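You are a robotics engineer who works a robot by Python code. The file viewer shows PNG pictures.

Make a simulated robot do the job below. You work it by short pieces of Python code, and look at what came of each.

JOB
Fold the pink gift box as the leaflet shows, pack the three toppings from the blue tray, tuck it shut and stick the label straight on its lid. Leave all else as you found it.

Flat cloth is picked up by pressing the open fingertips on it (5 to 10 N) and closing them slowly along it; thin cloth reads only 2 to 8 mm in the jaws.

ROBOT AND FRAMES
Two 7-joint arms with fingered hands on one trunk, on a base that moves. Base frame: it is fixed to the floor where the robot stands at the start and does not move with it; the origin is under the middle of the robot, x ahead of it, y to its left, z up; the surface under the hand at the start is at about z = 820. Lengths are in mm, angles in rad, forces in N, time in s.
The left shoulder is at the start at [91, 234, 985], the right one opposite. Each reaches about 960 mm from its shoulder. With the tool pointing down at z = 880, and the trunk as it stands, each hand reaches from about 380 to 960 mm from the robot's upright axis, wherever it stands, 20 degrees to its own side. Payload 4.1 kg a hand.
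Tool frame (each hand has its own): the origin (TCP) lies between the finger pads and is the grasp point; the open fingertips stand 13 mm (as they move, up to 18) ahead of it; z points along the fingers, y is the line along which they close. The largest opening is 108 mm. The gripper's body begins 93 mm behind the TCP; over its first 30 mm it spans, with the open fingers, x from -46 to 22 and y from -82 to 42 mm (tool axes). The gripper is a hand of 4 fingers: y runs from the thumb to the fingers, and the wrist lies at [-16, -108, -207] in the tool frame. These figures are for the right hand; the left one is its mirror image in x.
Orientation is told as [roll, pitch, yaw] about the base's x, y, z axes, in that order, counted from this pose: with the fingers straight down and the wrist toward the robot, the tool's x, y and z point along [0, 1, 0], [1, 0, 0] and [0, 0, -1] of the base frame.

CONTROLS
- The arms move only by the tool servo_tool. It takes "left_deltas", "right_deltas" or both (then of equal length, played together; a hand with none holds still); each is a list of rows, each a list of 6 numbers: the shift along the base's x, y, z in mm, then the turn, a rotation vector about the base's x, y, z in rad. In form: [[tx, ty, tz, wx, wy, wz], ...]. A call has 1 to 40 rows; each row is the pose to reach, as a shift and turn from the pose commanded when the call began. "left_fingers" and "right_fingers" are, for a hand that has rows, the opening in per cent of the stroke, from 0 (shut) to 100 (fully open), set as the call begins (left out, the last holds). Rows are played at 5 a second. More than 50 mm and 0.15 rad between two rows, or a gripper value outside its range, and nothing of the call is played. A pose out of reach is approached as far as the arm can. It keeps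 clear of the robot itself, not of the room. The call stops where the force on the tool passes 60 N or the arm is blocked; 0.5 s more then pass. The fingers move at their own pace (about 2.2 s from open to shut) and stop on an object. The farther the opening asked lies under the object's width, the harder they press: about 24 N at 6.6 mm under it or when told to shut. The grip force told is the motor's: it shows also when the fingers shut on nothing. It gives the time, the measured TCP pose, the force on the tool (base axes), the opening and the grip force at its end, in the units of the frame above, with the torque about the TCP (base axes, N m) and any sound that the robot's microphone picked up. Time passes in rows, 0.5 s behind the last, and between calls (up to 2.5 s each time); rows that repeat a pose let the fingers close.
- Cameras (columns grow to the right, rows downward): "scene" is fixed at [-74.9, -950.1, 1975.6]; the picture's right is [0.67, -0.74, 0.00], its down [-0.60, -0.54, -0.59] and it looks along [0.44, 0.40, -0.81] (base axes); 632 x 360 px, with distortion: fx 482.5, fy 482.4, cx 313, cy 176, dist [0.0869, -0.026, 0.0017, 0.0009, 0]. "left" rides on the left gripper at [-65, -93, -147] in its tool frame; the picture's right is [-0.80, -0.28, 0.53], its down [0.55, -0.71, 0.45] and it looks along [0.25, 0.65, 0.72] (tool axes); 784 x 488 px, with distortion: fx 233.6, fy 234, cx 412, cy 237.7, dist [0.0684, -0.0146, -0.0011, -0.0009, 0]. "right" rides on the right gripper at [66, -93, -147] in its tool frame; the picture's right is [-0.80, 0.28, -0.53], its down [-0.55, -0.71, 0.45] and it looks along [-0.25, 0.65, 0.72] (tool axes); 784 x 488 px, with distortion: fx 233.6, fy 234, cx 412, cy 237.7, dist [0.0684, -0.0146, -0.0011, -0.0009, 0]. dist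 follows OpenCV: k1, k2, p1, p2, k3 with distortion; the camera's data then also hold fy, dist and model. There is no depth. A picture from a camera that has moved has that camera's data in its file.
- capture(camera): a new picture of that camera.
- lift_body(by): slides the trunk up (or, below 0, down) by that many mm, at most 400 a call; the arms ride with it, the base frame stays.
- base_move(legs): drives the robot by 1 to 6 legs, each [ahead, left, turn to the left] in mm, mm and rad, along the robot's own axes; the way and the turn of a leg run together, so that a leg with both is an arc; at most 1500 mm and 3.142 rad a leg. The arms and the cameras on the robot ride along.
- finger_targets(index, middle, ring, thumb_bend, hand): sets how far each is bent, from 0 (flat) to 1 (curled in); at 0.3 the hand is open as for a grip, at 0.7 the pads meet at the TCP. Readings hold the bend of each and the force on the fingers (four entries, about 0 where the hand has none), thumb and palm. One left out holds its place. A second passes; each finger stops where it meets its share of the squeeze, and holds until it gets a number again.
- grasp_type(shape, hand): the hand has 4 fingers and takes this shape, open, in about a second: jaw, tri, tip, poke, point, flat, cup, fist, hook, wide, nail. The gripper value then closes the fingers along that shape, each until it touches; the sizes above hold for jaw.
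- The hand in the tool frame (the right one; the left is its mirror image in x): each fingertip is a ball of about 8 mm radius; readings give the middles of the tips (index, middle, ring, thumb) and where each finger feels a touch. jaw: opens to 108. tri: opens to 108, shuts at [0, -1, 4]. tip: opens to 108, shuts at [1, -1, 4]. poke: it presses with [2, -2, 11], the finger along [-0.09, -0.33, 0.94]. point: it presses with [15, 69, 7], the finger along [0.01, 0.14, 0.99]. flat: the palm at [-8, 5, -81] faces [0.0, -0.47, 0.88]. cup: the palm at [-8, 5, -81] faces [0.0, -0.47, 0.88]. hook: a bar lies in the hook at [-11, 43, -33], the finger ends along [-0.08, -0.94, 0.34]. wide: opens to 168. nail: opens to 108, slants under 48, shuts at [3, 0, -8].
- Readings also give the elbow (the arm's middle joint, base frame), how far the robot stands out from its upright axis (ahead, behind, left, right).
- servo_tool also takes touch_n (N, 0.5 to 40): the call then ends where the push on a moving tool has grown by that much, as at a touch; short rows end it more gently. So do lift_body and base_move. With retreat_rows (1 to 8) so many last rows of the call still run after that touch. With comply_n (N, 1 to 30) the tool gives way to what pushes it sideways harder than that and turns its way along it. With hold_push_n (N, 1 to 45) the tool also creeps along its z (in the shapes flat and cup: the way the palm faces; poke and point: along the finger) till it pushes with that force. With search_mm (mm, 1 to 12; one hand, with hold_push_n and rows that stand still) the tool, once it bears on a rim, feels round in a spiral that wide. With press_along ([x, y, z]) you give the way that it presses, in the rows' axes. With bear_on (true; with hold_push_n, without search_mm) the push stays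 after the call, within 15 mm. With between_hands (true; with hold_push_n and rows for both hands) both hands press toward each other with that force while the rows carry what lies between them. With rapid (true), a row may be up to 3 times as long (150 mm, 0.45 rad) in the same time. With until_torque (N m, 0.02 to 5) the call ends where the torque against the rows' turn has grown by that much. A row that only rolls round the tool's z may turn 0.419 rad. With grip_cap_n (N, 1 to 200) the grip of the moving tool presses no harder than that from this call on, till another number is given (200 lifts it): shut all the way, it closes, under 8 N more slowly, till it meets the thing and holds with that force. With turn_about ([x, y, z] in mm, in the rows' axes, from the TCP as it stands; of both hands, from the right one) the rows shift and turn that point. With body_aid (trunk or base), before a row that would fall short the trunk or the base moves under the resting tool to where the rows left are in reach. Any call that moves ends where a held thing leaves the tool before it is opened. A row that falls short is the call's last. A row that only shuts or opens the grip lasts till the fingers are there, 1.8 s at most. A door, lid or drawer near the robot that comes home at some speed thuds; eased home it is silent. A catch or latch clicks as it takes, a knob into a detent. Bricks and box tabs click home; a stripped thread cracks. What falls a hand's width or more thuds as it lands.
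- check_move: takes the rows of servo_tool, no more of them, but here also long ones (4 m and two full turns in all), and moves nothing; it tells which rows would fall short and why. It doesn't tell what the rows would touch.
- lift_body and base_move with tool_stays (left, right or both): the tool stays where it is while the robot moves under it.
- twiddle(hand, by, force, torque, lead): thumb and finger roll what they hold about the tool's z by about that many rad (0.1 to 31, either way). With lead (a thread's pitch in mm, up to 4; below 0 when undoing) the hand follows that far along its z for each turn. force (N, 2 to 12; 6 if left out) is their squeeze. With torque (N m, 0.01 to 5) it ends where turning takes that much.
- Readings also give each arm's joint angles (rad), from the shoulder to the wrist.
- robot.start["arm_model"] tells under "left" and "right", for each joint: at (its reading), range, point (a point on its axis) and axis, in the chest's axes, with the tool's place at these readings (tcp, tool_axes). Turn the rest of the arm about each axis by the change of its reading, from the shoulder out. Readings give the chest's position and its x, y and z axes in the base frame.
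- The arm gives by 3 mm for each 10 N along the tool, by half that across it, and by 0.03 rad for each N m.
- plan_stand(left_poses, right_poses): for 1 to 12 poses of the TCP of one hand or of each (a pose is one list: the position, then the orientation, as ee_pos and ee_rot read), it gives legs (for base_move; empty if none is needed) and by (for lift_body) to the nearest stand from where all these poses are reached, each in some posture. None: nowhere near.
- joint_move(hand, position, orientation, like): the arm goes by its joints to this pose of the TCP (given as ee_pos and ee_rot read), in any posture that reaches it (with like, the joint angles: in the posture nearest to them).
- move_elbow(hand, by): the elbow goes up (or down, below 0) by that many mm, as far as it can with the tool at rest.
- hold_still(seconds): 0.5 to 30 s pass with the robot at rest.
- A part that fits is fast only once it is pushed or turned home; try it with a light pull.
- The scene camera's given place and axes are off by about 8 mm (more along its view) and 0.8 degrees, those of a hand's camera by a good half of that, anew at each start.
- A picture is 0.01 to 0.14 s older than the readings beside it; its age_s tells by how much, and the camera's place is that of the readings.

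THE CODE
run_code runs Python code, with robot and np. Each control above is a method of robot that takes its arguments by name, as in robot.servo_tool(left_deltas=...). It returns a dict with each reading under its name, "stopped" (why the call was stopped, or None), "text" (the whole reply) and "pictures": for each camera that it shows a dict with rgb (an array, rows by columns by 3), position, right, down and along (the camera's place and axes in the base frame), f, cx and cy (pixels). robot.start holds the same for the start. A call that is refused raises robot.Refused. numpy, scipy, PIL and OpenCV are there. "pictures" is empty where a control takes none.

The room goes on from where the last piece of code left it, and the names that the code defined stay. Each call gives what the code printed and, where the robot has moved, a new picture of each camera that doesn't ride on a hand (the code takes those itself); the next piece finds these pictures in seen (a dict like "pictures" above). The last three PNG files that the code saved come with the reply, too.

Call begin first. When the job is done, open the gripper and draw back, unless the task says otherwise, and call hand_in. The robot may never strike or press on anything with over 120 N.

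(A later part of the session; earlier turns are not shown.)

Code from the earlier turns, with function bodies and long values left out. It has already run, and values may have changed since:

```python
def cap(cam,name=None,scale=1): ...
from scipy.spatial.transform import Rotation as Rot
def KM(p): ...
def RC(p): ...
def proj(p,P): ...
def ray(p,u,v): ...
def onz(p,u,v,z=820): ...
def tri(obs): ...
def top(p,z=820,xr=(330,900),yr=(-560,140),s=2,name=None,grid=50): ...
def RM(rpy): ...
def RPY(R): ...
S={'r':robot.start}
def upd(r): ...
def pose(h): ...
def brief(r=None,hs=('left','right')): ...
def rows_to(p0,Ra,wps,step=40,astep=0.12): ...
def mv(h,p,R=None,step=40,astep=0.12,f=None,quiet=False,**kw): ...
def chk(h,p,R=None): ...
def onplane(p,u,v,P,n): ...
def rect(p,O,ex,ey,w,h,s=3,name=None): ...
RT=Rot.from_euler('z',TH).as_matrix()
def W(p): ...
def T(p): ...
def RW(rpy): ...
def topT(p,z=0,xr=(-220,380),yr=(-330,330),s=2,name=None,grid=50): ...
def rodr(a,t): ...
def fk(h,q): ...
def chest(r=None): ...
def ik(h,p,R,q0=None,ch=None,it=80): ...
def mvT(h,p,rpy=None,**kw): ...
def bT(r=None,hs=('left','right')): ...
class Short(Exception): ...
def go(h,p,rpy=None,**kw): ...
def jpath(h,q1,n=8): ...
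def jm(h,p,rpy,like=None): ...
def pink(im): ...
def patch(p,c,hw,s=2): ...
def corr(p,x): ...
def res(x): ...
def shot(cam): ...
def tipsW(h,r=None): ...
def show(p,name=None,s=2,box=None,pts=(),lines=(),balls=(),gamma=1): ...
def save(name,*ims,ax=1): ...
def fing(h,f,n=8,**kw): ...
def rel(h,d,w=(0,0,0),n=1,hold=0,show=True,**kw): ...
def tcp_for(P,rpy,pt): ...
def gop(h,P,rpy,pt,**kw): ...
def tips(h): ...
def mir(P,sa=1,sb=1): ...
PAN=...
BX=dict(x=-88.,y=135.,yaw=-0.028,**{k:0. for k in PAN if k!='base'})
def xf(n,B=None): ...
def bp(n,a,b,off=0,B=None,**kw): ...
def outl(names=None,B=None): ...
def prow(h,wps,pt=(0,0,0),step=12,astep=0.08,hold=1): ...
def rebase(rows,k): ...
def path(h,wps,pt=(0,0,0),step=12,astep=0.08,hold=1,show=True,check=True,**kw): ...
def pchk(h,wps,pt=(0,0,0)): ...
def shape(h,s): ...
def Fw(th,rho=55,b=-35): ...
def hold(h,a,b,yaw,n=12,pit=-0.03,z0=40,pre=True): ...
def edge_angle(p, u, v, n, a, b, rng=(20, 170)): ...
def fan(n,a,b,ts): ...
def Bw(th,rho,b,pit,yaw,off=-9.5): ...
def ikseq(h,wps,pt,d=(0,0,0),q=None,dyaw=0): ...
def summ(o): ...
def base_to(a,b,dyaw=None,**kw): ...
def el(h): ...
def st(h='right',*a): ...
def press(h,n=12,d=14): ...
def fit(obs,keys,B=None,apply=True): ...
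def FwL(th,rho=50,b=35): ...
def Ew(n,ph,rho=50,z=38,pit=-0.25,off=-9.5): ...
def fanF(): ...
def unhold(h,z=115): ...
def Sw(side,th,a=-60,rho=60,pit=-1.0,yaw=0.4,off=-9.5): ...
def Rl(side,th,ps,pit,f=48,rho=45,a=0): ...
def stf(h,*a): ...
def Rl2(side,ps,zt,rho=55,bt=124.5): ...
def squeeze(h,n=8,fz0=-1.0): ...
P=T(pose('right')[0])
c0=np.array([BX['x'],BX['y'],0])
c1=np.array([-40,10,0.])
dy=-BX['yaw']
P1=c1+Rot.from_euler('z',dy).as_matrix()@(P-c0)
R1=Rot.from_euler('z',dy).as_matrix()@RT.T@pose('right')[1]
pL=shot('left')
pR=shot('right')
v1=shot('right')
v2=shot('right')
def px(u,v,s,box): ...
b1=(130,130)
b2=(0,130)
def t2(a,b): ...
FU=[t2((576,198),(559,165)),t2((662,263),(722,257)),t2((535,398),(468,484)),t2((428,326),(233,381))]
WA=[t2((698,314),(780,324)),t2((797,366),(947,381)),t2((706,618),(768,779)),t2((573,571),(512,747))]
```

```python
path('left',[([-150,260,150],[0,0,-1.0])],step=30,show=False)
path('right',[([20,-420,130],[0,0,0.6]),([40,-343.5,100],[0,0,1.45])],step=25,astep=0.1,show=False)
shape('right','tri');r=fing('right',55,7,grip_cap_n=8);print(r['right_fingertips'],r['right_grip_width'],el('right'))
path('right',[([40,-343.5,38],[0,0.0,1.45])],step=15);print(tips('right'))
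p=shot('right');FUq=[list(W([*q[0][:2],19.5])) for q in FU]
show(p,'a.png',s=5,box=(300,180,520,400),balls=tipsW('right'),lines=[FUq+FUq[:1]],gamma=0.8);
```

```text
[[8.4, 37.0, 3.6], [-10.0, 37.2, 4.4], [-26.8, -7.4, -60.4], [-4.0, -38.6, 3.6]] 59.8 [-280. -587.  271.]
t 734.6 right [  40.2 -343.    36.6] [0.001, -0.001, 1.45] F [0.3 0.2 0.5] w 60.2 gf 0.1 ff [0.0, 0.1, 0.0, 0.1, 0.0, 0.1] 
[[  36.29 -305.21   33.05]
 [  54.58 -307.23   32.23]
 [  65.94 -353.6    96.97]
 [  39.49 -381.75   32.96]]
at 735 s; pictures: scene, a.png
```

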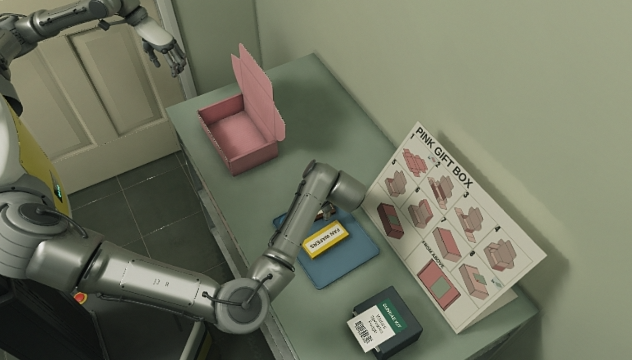

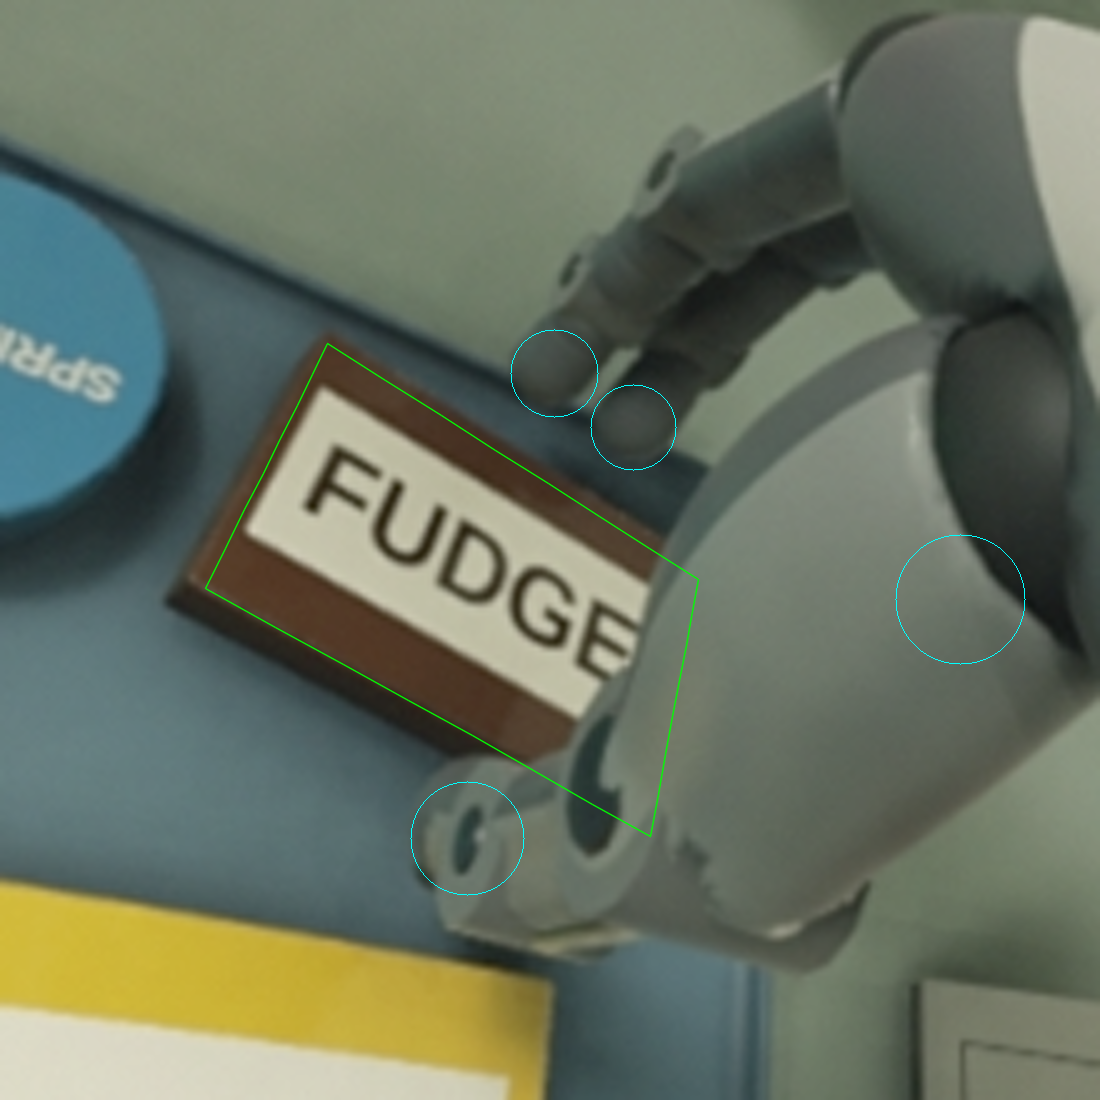

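```python
r=path('right',[([38,-343,13],None)],step=2,touch_n=2,hold=0);print(tips('right'),r.get('right_touch'))
rel('right',[0,0,1.2],show=False)
r=fing('right',25,7);stf('right')
rel('right',[0,0,45],n=6,hold=1);stf('right')
p=shot('right');show(p,'a.png',s=4,box=(270,150,560,420),balls=tipsW('right'),gamma=0.8);print(S['r']['right_touch'])
```

```text
t 737.4 right [  40.  -343.3   17.9] [0.0, -0.002, 1.448] F [-0.1 -0.3  0.8] w 59.8 gf 0.0 ff [0.2, 0.2, 0.1, 0.1, 0.0, 0.1] STOP:stopped in row 12 (right hand): the force on the tool changed by as much as was asked; the commanded pose now lies on the row's line, as far along as the tool got
[[  36.18 -305.58   14.37]
 [  54.46 -307.63   13.57]
 [  65.66 -354.08   78.29]
 [  39.23 -382.13   14.22]] None
[[51.0, -315.0, 14.0], [38.0, -376.0, 16.0]] w 45.7 [4.3, 3.6, 0.1, 0.0, 7.7, 0.1] [-0.1 -0.  -0.1] []
t 742.0 right [  37.9 -344.8   62.6] [0.0, -0.001, 1.448] F [-0.8  0.2 -1.1] w 45.4 gf 8.0 ff [4.2, 3.6, 0.1, 0.1, 7.8, 0.1] 
[[51.0, -316.0, 58.0], [37.0, -377.0, 60.0]] w 45.4 [4.2, 3.6, 0.1, 0.1, 7.8, 0.1] [-0.8  0.2 -1.1] []
[[9.7, 23.9, 4.1], [-9.0, 24.6, 3.4], None, [-2.9, -25.0, 3.5]]
at 742 s; pictures: scene, a.png
```

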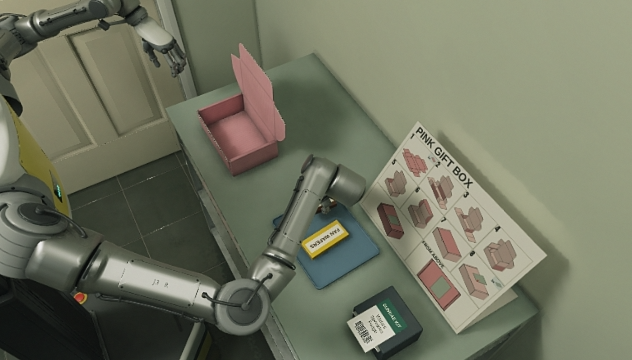

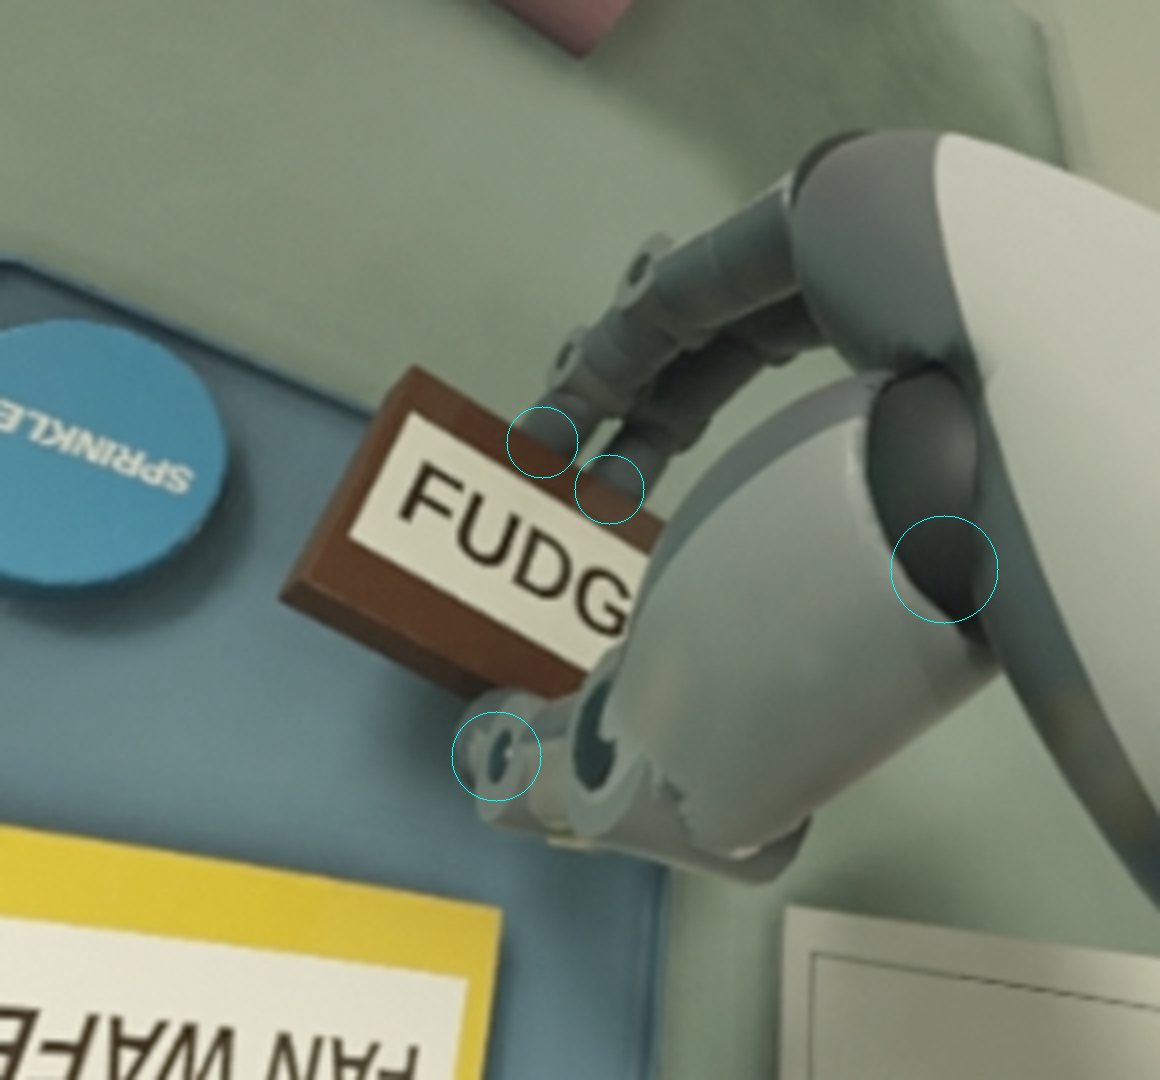

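```python
path('right',[([0,-340,125],None),([-70,-300,125],[0,0,0.9])],step=20,astep=0.1,show=False)
base_to(-640,-45,None,tool_stays='left');print(el('left'),el('right'))
path('right',[([-65,-120,125],[0,0,0.3]),([-45,-28,115],[0,0,0]),([-30,-28,100],None)],step=20,astep=0.1);print(el('right'),S['r']['right_joint angles'])
pL=shot('left');pR=shot('right');show(pL,'a.png',lines=outl(['base','F','B','sL','sR']),s=1.6);show(pR,'b.png',lines=outl(['base','F','B','sL','sR']),s=1.6);
```

```text
t 746.8 left [-148.8  258.1  150. ] [0.004, 0.002, -1.0] F [0.4 0.2 0. ] w 53.7 gf 0.1 ff [0.0, 0.1, 0.0, 0.0, 0.0, 0.0] 
t 746.8 right [ -72.1 -232.9  126.3] [0.005, 0.003, 0.906] F [ 0.1 -0.5 -0.5] w 45.4 gf 7.5 ff [4.2, 3.5, 0.1, 0.0, 7.7, 0.0] 
base [-642.83  -49.7 ] 0.009000000000000008
[-472.  522.  232.] [-356. -569.  243.]
t 750.0 right [-29.7 -27.7  99.2] [-0.006, 0.002, 0.004] F [0.3 0.2 0.3] w 45.4 gf 7.8 ff [4.1, 3.5, 0.1, 0.0, 7.6, 0.0] 
[-257. -331.  169.] [0.838, 0.304, -0.956, 1.904, 0.281, -1.794, 1.236]
at 750 s; pictures: scene, a.png, b.png
```

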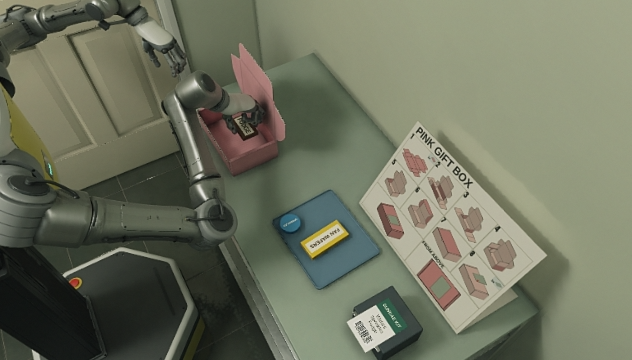

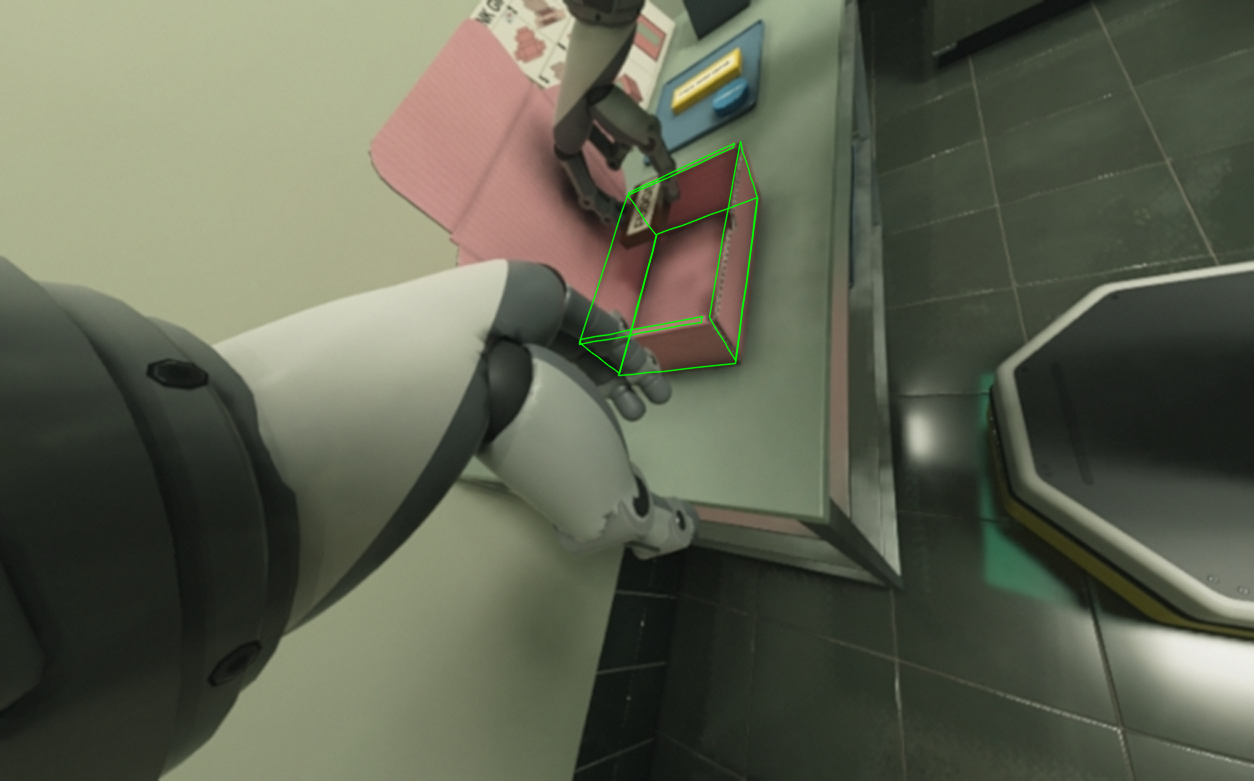

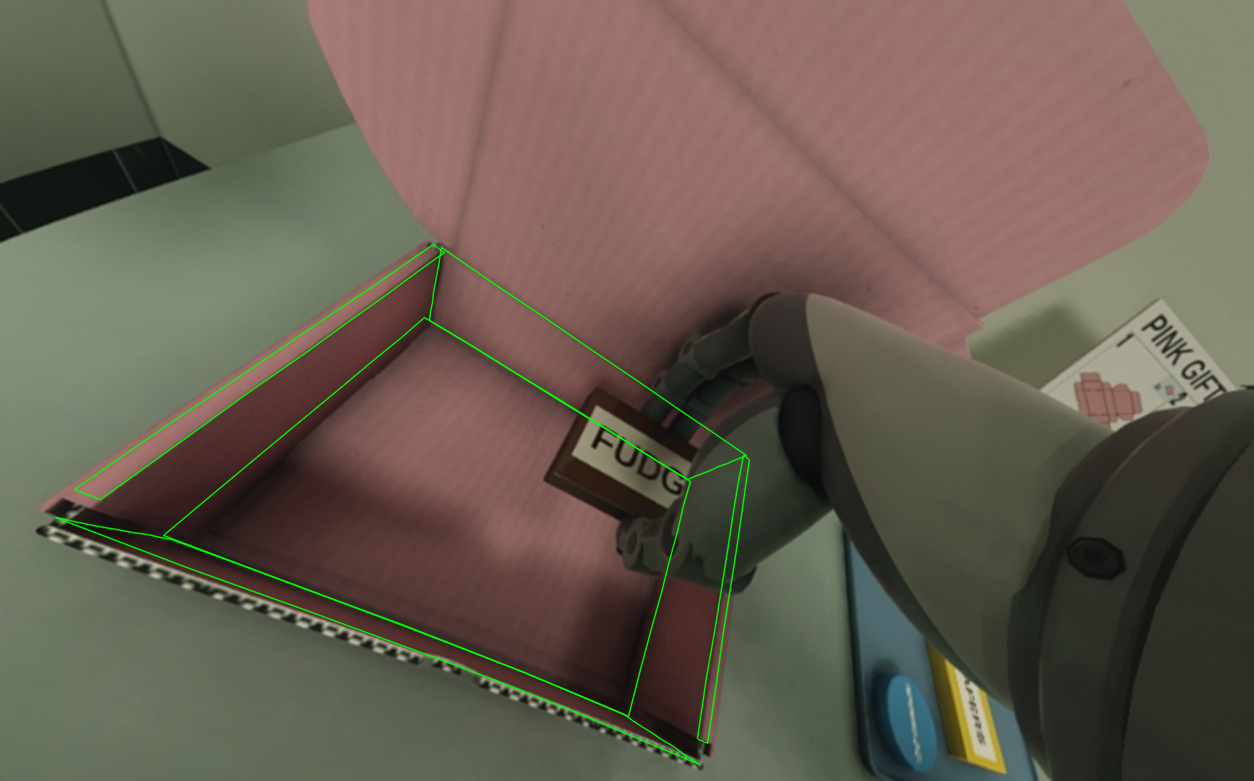

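```python
path('right',[([-30,-28,30],None)],step=12,show=False)
r=path('right',[([-30,-28,10],None)],step=2,touch_n=2,hold=0)
r=fing('right',54,5);stf('right')
path('right',[([-31,-28,42],None)],step=10,show=False)
path('right',[([-45,-28,45],None)],step=10,show=False);fing('right',3,7,grip_cap_n=5)
path('right',[([-80,-28,42],None),([-80,-28,18],None)],step=8,show=False);print(tips('right'))
r=path('right',[([-38,-28,18],None)],step=4,touch_n=2.5);st('right')
path('right',[([-50,-28,22],None),([-60,-40,120],None)],step=15,show=False)
pR=shot('right');show(pR,'b.png',lines=outl(['base','F','B','sL','sR']),s=1.6);
```

```text
t 753.9 right [-29.1 -28.1  16.1] [-0.005, 0.003, 0.003] F [-1.   0.8  0.3] w 45.3 gf 7.5 ff [4.0, 3.4, 0.0, 0.1, 7.7, 0.1] STOP:stopped in row 10 (right hand): the force on the tool changed by as much as was asked; the commanded pose now lies on the row's line, as far along as the tool got
[[9.0, -38.0, 12.0], [-66.0, -32.0, 13.0]] w 58.4 [0.1, 0.0, 0.0, 0.1, 0.0, 0.1] [-0.7  0.2  0.8] []
[[-72.64 -17.33  16.55]
 [-75.45 -35.74  17.76]
 [-88.36 -52.02  81.26]
 [-92.1  -25.22  16.8 ]]
t 764.8 right [-72.5 -27.9  20.3] [-0.008, -0.009, -0.002] F [-0.9 -0.2  3.7] w 3.1 gf 0.1 ff [0.0, 3.3, 0.0, 0.1, 0.0, 0.0] STOP:stopped in row 4 (right hand): the force on the tool changed by as much as was asked; the commanded pose now lies on the row's line, as far along as the tool got
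[-64. -19.  16.] [0.0, 3.3, 0.0, 0.1, 0.0, 0.0] [-0.9 -0.2  3.7] [None, [-9.5, 28.3, 3.4], None, None] el [-301. -346.  126.]
at 767 s; pictures: scene, b.png
```

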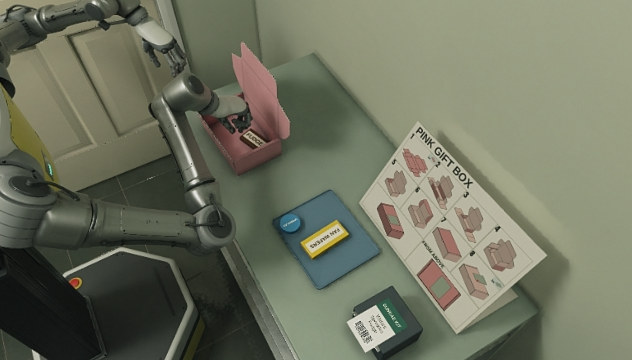

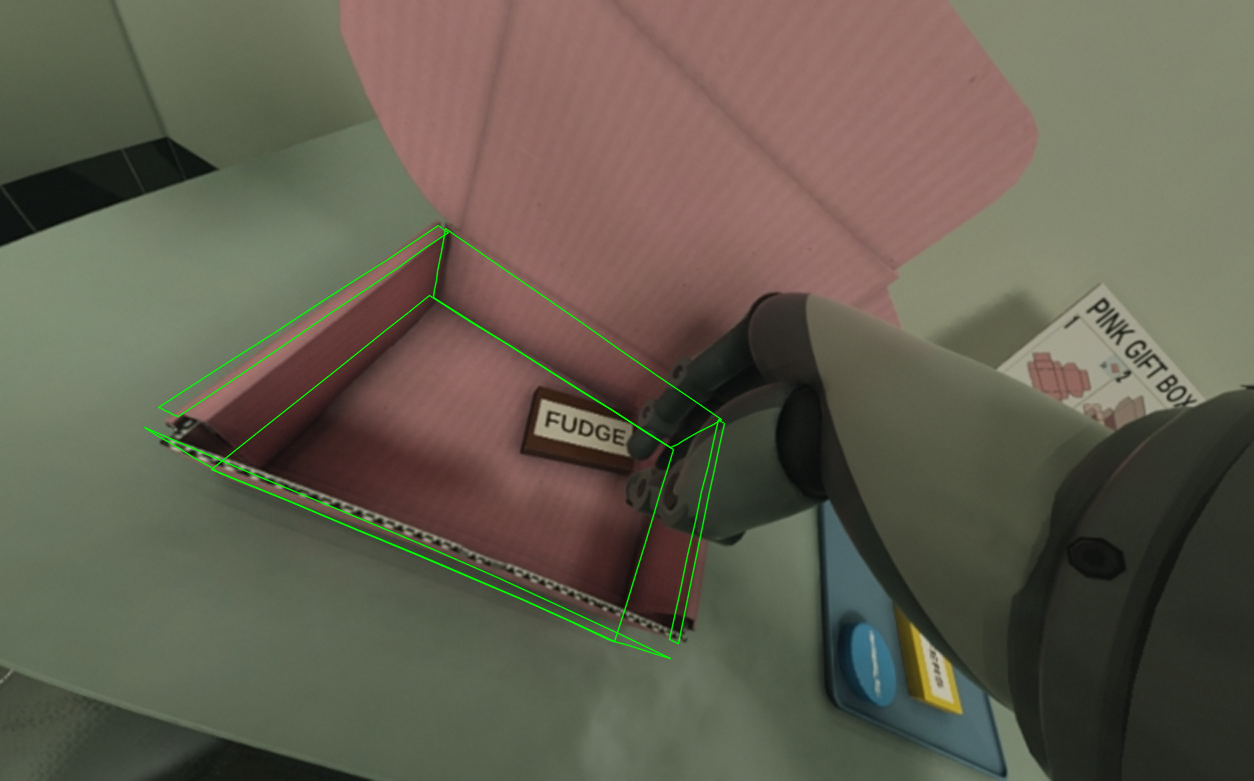

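```python
path('right',[([-70,-120,150],[0,0.1,0.3])],step=20,show=False);upd(robot.hold_still(seconds=0.5))
pR=shot('right');pL=shot('left')
show(pR,'b.png',s=3,box=(0,60,520,420));show(pL,'a.png',s=5,box=(330,60,530,280));
```

```text
at 769 s; pictures: scene, b.png, a.png
```

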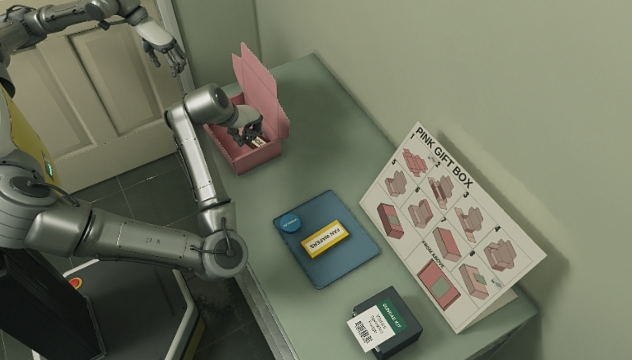

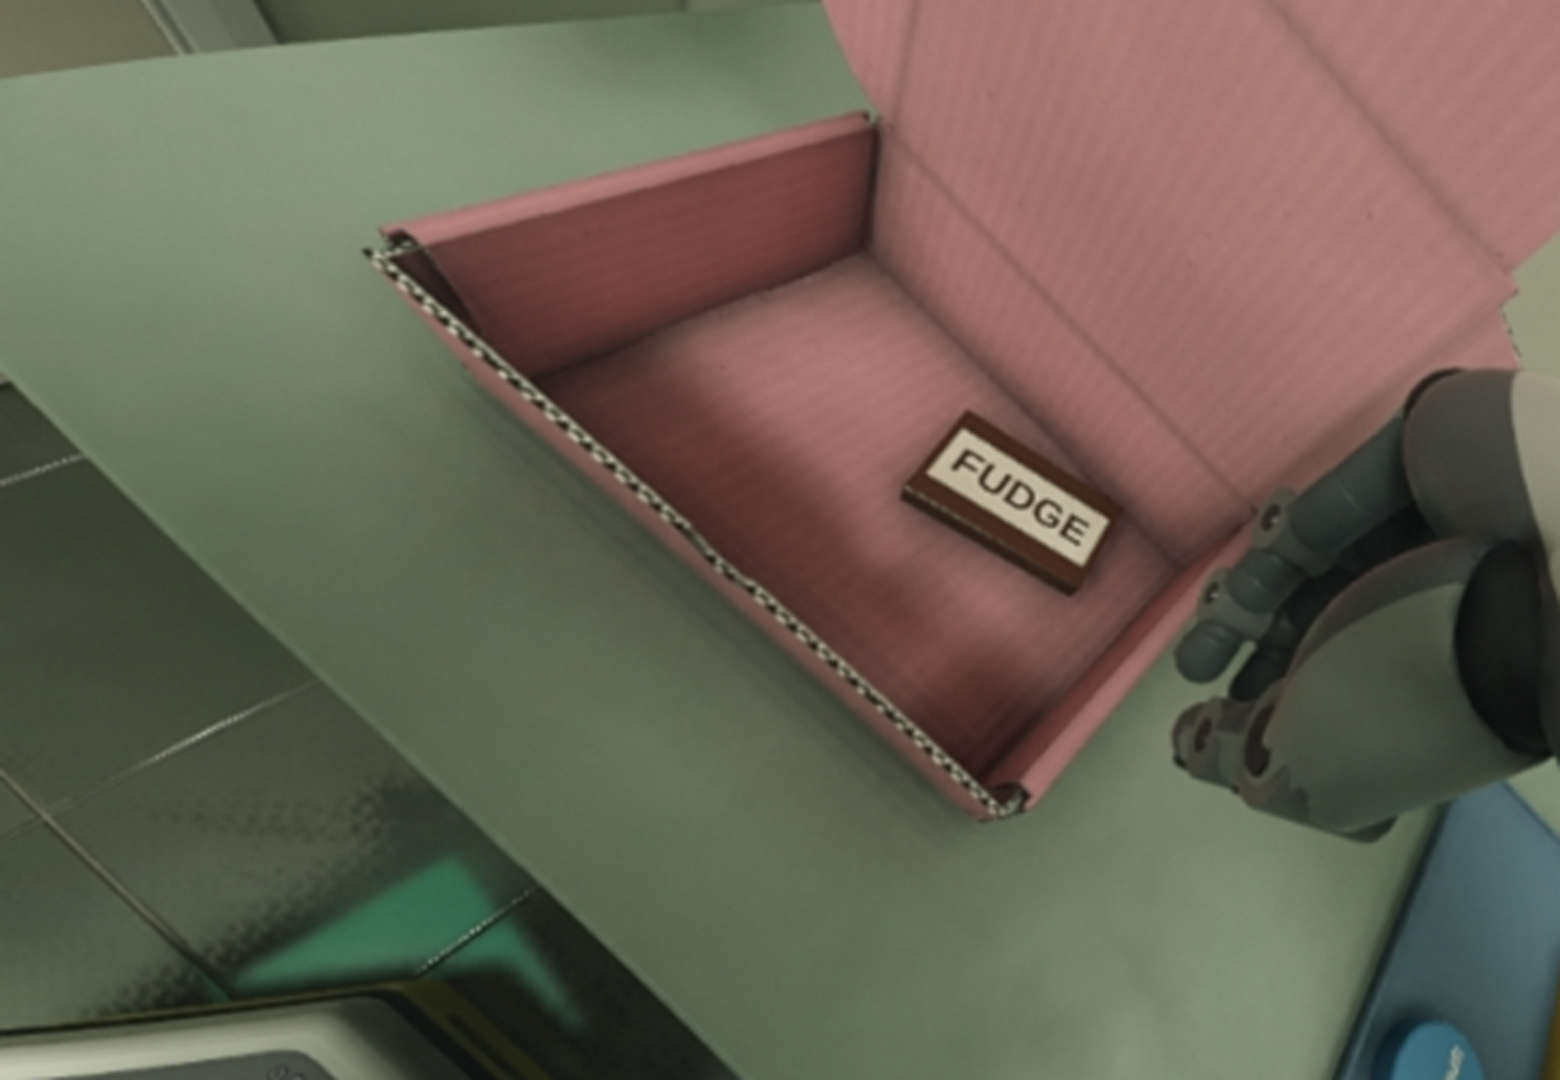

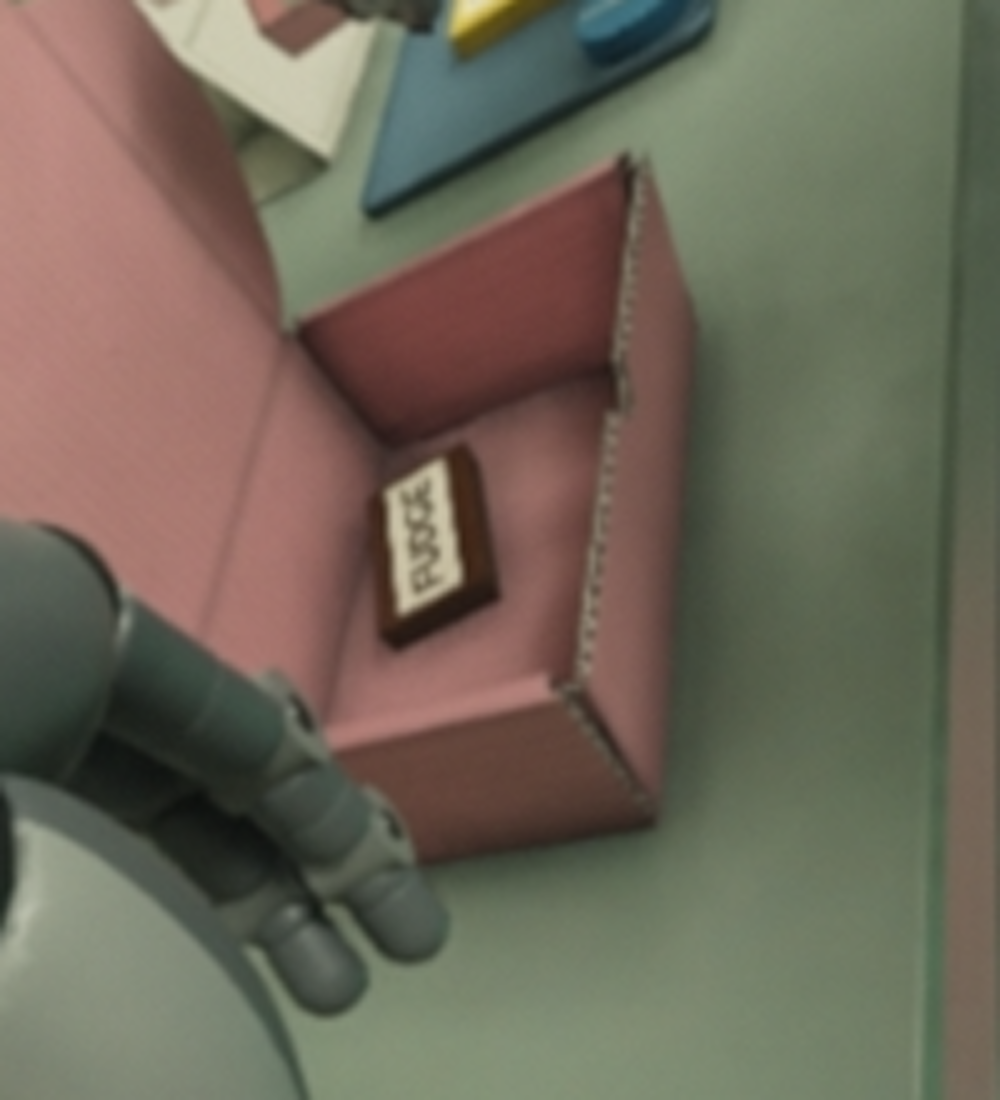

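```python
import inspect
print(BX)
st('left'); st('right')
```

```text
{'x': -40, 'y': 10, 'yaw': 0, 'F': 86, 'B': 90, 'lid': 0.0, 'tuck': 0.0, 'eFL': 90, 'eBL': 90, 'dL': 0.0, 'oL': 90, 'sL': 90, 'iL': 90, 'eFR': 90, 'eBR': 90, 'dR': 0.0, 'oR': 90, 'sR': 90, 'iR': 90}
[-139.  224.  145.] [0.0, 0.1, 0.1, 0.0, 0.0, 0.0] [ 0.7 -0.4  0.5] None el [-468.  521.  230.]
[ -63. -109.  147.] [0.0, 0.1, 0.0, 0.0, 0.0, 0.0] [ 1.4  0.5 -0.3] None el [-267. -433.  195.]
at 769 s; pictures: none, as the robot has not moved
```

```python
print(pose('left'),pose('right'))
```

```text
(array([467.4, 134.7, 969.7]), array([[ 0.97,  0.26,  0.  ],
       [ 0.26, -0.97,  0.  ],
       [ 0.  , -0.  , -1.  ]])) (array([ 429. , -248.8,  971.5]), array([[ 0.01,  1.  , -0.1 ],
       [ 1.  , -0.01,  0.  ],
       [ 0.  , -0.1 , -1.  ]]))
at 769 s; pictures: none, as the robot has not moved
```

```python
print(PAN)
pR=shot('right');pL=shot('left')
names=['base','F','B','oL','oR','lid','tuck','dL','dR']
show(pR,'a.png',s=2.5,lines=outl(names))
show(pL,'b.png',s=2.5,lines=outl(names))
```

```text
{'base': (None, None, None, [(-74, -115), (-74, 115), (74, 115), (74, -115)]), 'F': ('base', (-74, 0), (-1, 0), [(-74, -112), (-145.5, -112), (-145.5, 112), (-74, 112)]), 'B': ('base', (74, 0), (1, 0), [(74, -112), (144.5, -112), (144.5, 112), (74, 112)]), 'lid': ('B', (144.5, 0), (1, 0), [(144.5, -104), (288.5, -104), (288.5, 104), (144.5, 104)]), 'tuck': ('lid', (288.5, 0), (1, 0), [(288.5, -100), (338, -100), (349, -94), (354, -82), (354, 82), (349, 94), (338, 100), (288.5, 100)]), 'eFL': ('F', (0, 112), (0, 1), [(-77, 112), (-77, 178), (-81, 181.5), (-129, 181.5), (-141, 157), (-144, 112)]), 'eBL': ('B', (0, 112), (0, 1), [(77, 112), (77, 178), (81, 181.5), (129, 181.5), (141, 157), (144, 112)]), 'dL':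 ('lid', (0, 104), (0, 1), [(147, 104), (150, 118), (165, 138), (185, 153), (208, 166), (261, 166), (283, 104)]), 'oL': ('base', (0, 115), (0, 1), [(-75, 115), (-75, 186), (75, 186), (75, 115)]), 'sL': ('oL', (0, 186), (0, 1), [(-72, 186), (-72, 192), (72, 192), (72, 186)]), 'iL': ('sL', (0, 192), (0, 1), [(-71, 192), (-68, 261), (68, 261), (71, 192)]), 'eFR': ('F', (0, -112), (0, -1), [(-77, -112), (-77, -178), (-81, -181.5), (-129, -181.5), (-141, -157), (-144, -112)]), 'eBR': ('B', (0, -112), (0, -1), [(77, -112), (77, -178), (81, -181.5), (129, -181.5), (141, -157), (144, -112)]), 'dR': ('lid', (0, -104), (0, -1), [(147, -104), (150, -118), (165, -138), (185, -153), (208, -166), (261, -166), (283, -104)]), 'oR': ('base', (0, -115), (0, -1), [(-75, -115), (-75, -186), (75, -186), (75, -115)]), 'sR': ('oR', (0, -186), (0, -1), [(-72, -186), (-72, -192), (72, -192), (72, -186)]), 'iR': ('sR', (0, -192), (0, -1), [(-71, -192), (-68, -261), (68, -261), (71, -192)])}
at 769 s; pictures: a.png, b.png
```

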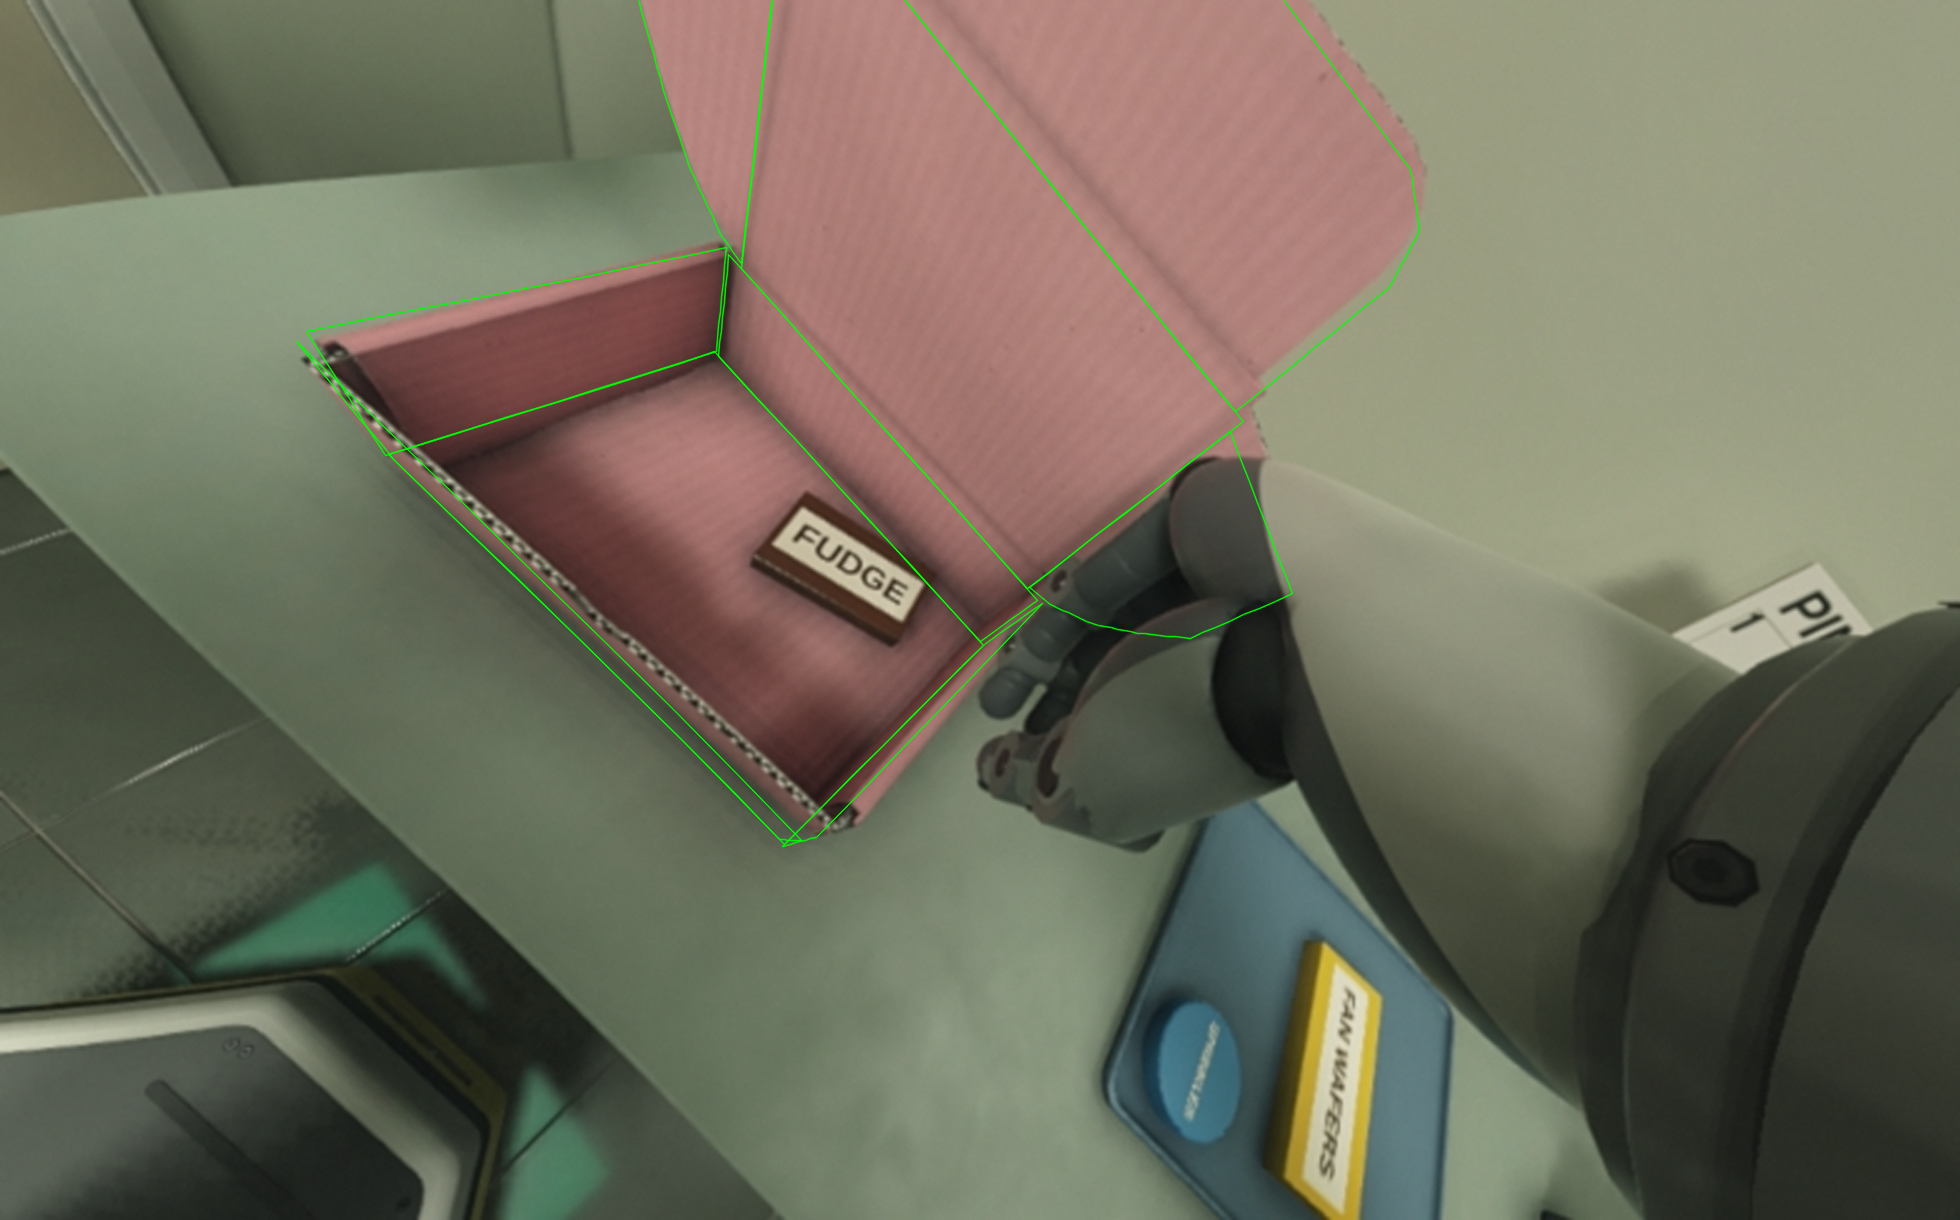

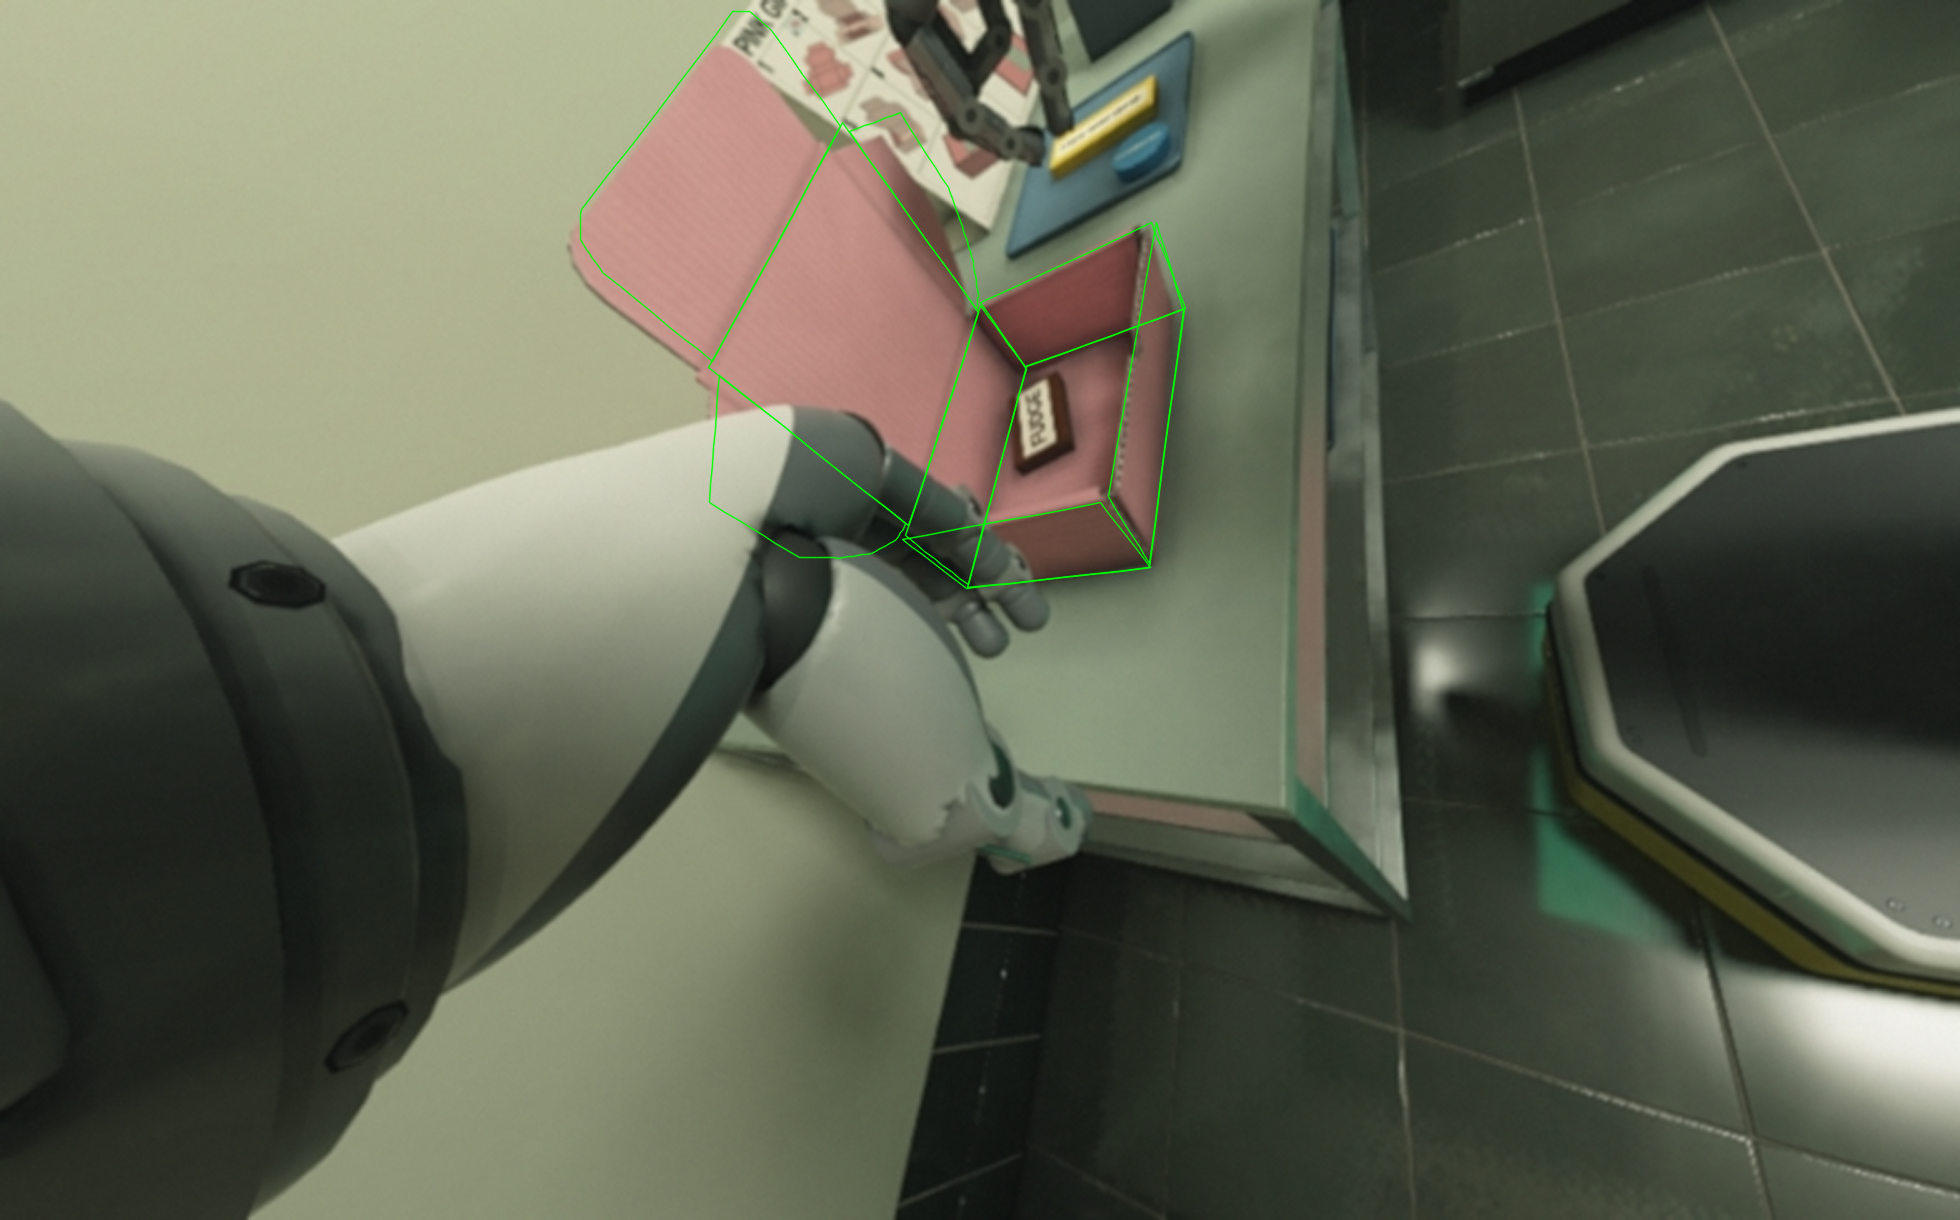

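```python
obs=[(pR,2.5,'oL',-75,186,315,342),(pR,2.5,'oL',75,186,722,243),(pR,2.5,'oR',-75,-186,858,820),(pR,2.5,'F',-145.5,112,305,360),(pR,2.5,'F',-145.5,-112,835,830),(pR,2.5,'lid',288.5,-102,1260,395),
(pL,2.5,'base',-74,115,1150,567),(pL,2.5,'base',-74,-115,1183,308),(pL,2.5,'oR',-75,-186,1143,226),(pL,2.5,'oL',-75,186,1103,497),(pL,2.5,'lid',288.5,102,700,374),(pL,2.5,'lid',288.5,-102,828,148)]
fit(obs,['x','y','yaw','F','lid'])
def loc(P):
    R,t=xf('base');return (np.asarray(P)-t)@R
for u,v in [(806,492),(938,573),(898,632),(753,553)]:
    print(loc(T(onz(pR,u/2.5,v/2.5,W([0,0,18])[2]))).round(1))
a=show(pR,s=2.5,lines=outl(names),box=(100,0,600,380));b=show(pL,s=2.5,lines=outl(names),box=(200,0,500,380));save('a.png',a,b)
topT(pR,20,(-120,140),(-560,-260),s=3,name='b.png');
```

```text
{'x': -35.052, 'y': 7.958, 'yaw': 0.048, 'F': 85.136, 'lid': -3.732} res [ 1.3  1.4  0.   0.8 -3.8  1.5  0.1 -0.9 -0.9 -0.1 -2.5 -1.8  0.2 -3.2 -4.8 -0.  -2.3 -1.1 -0.2 -1.5 -0.5 -0.9 -2.9 -2.7]
[42.3 14.4 16.5]
[ 66.4 -66.   16.5]
[ 21.2 -75.   16.5]
[-3.5  2.8 16.5]
at 769 s; pictures: a.png, b.png
```

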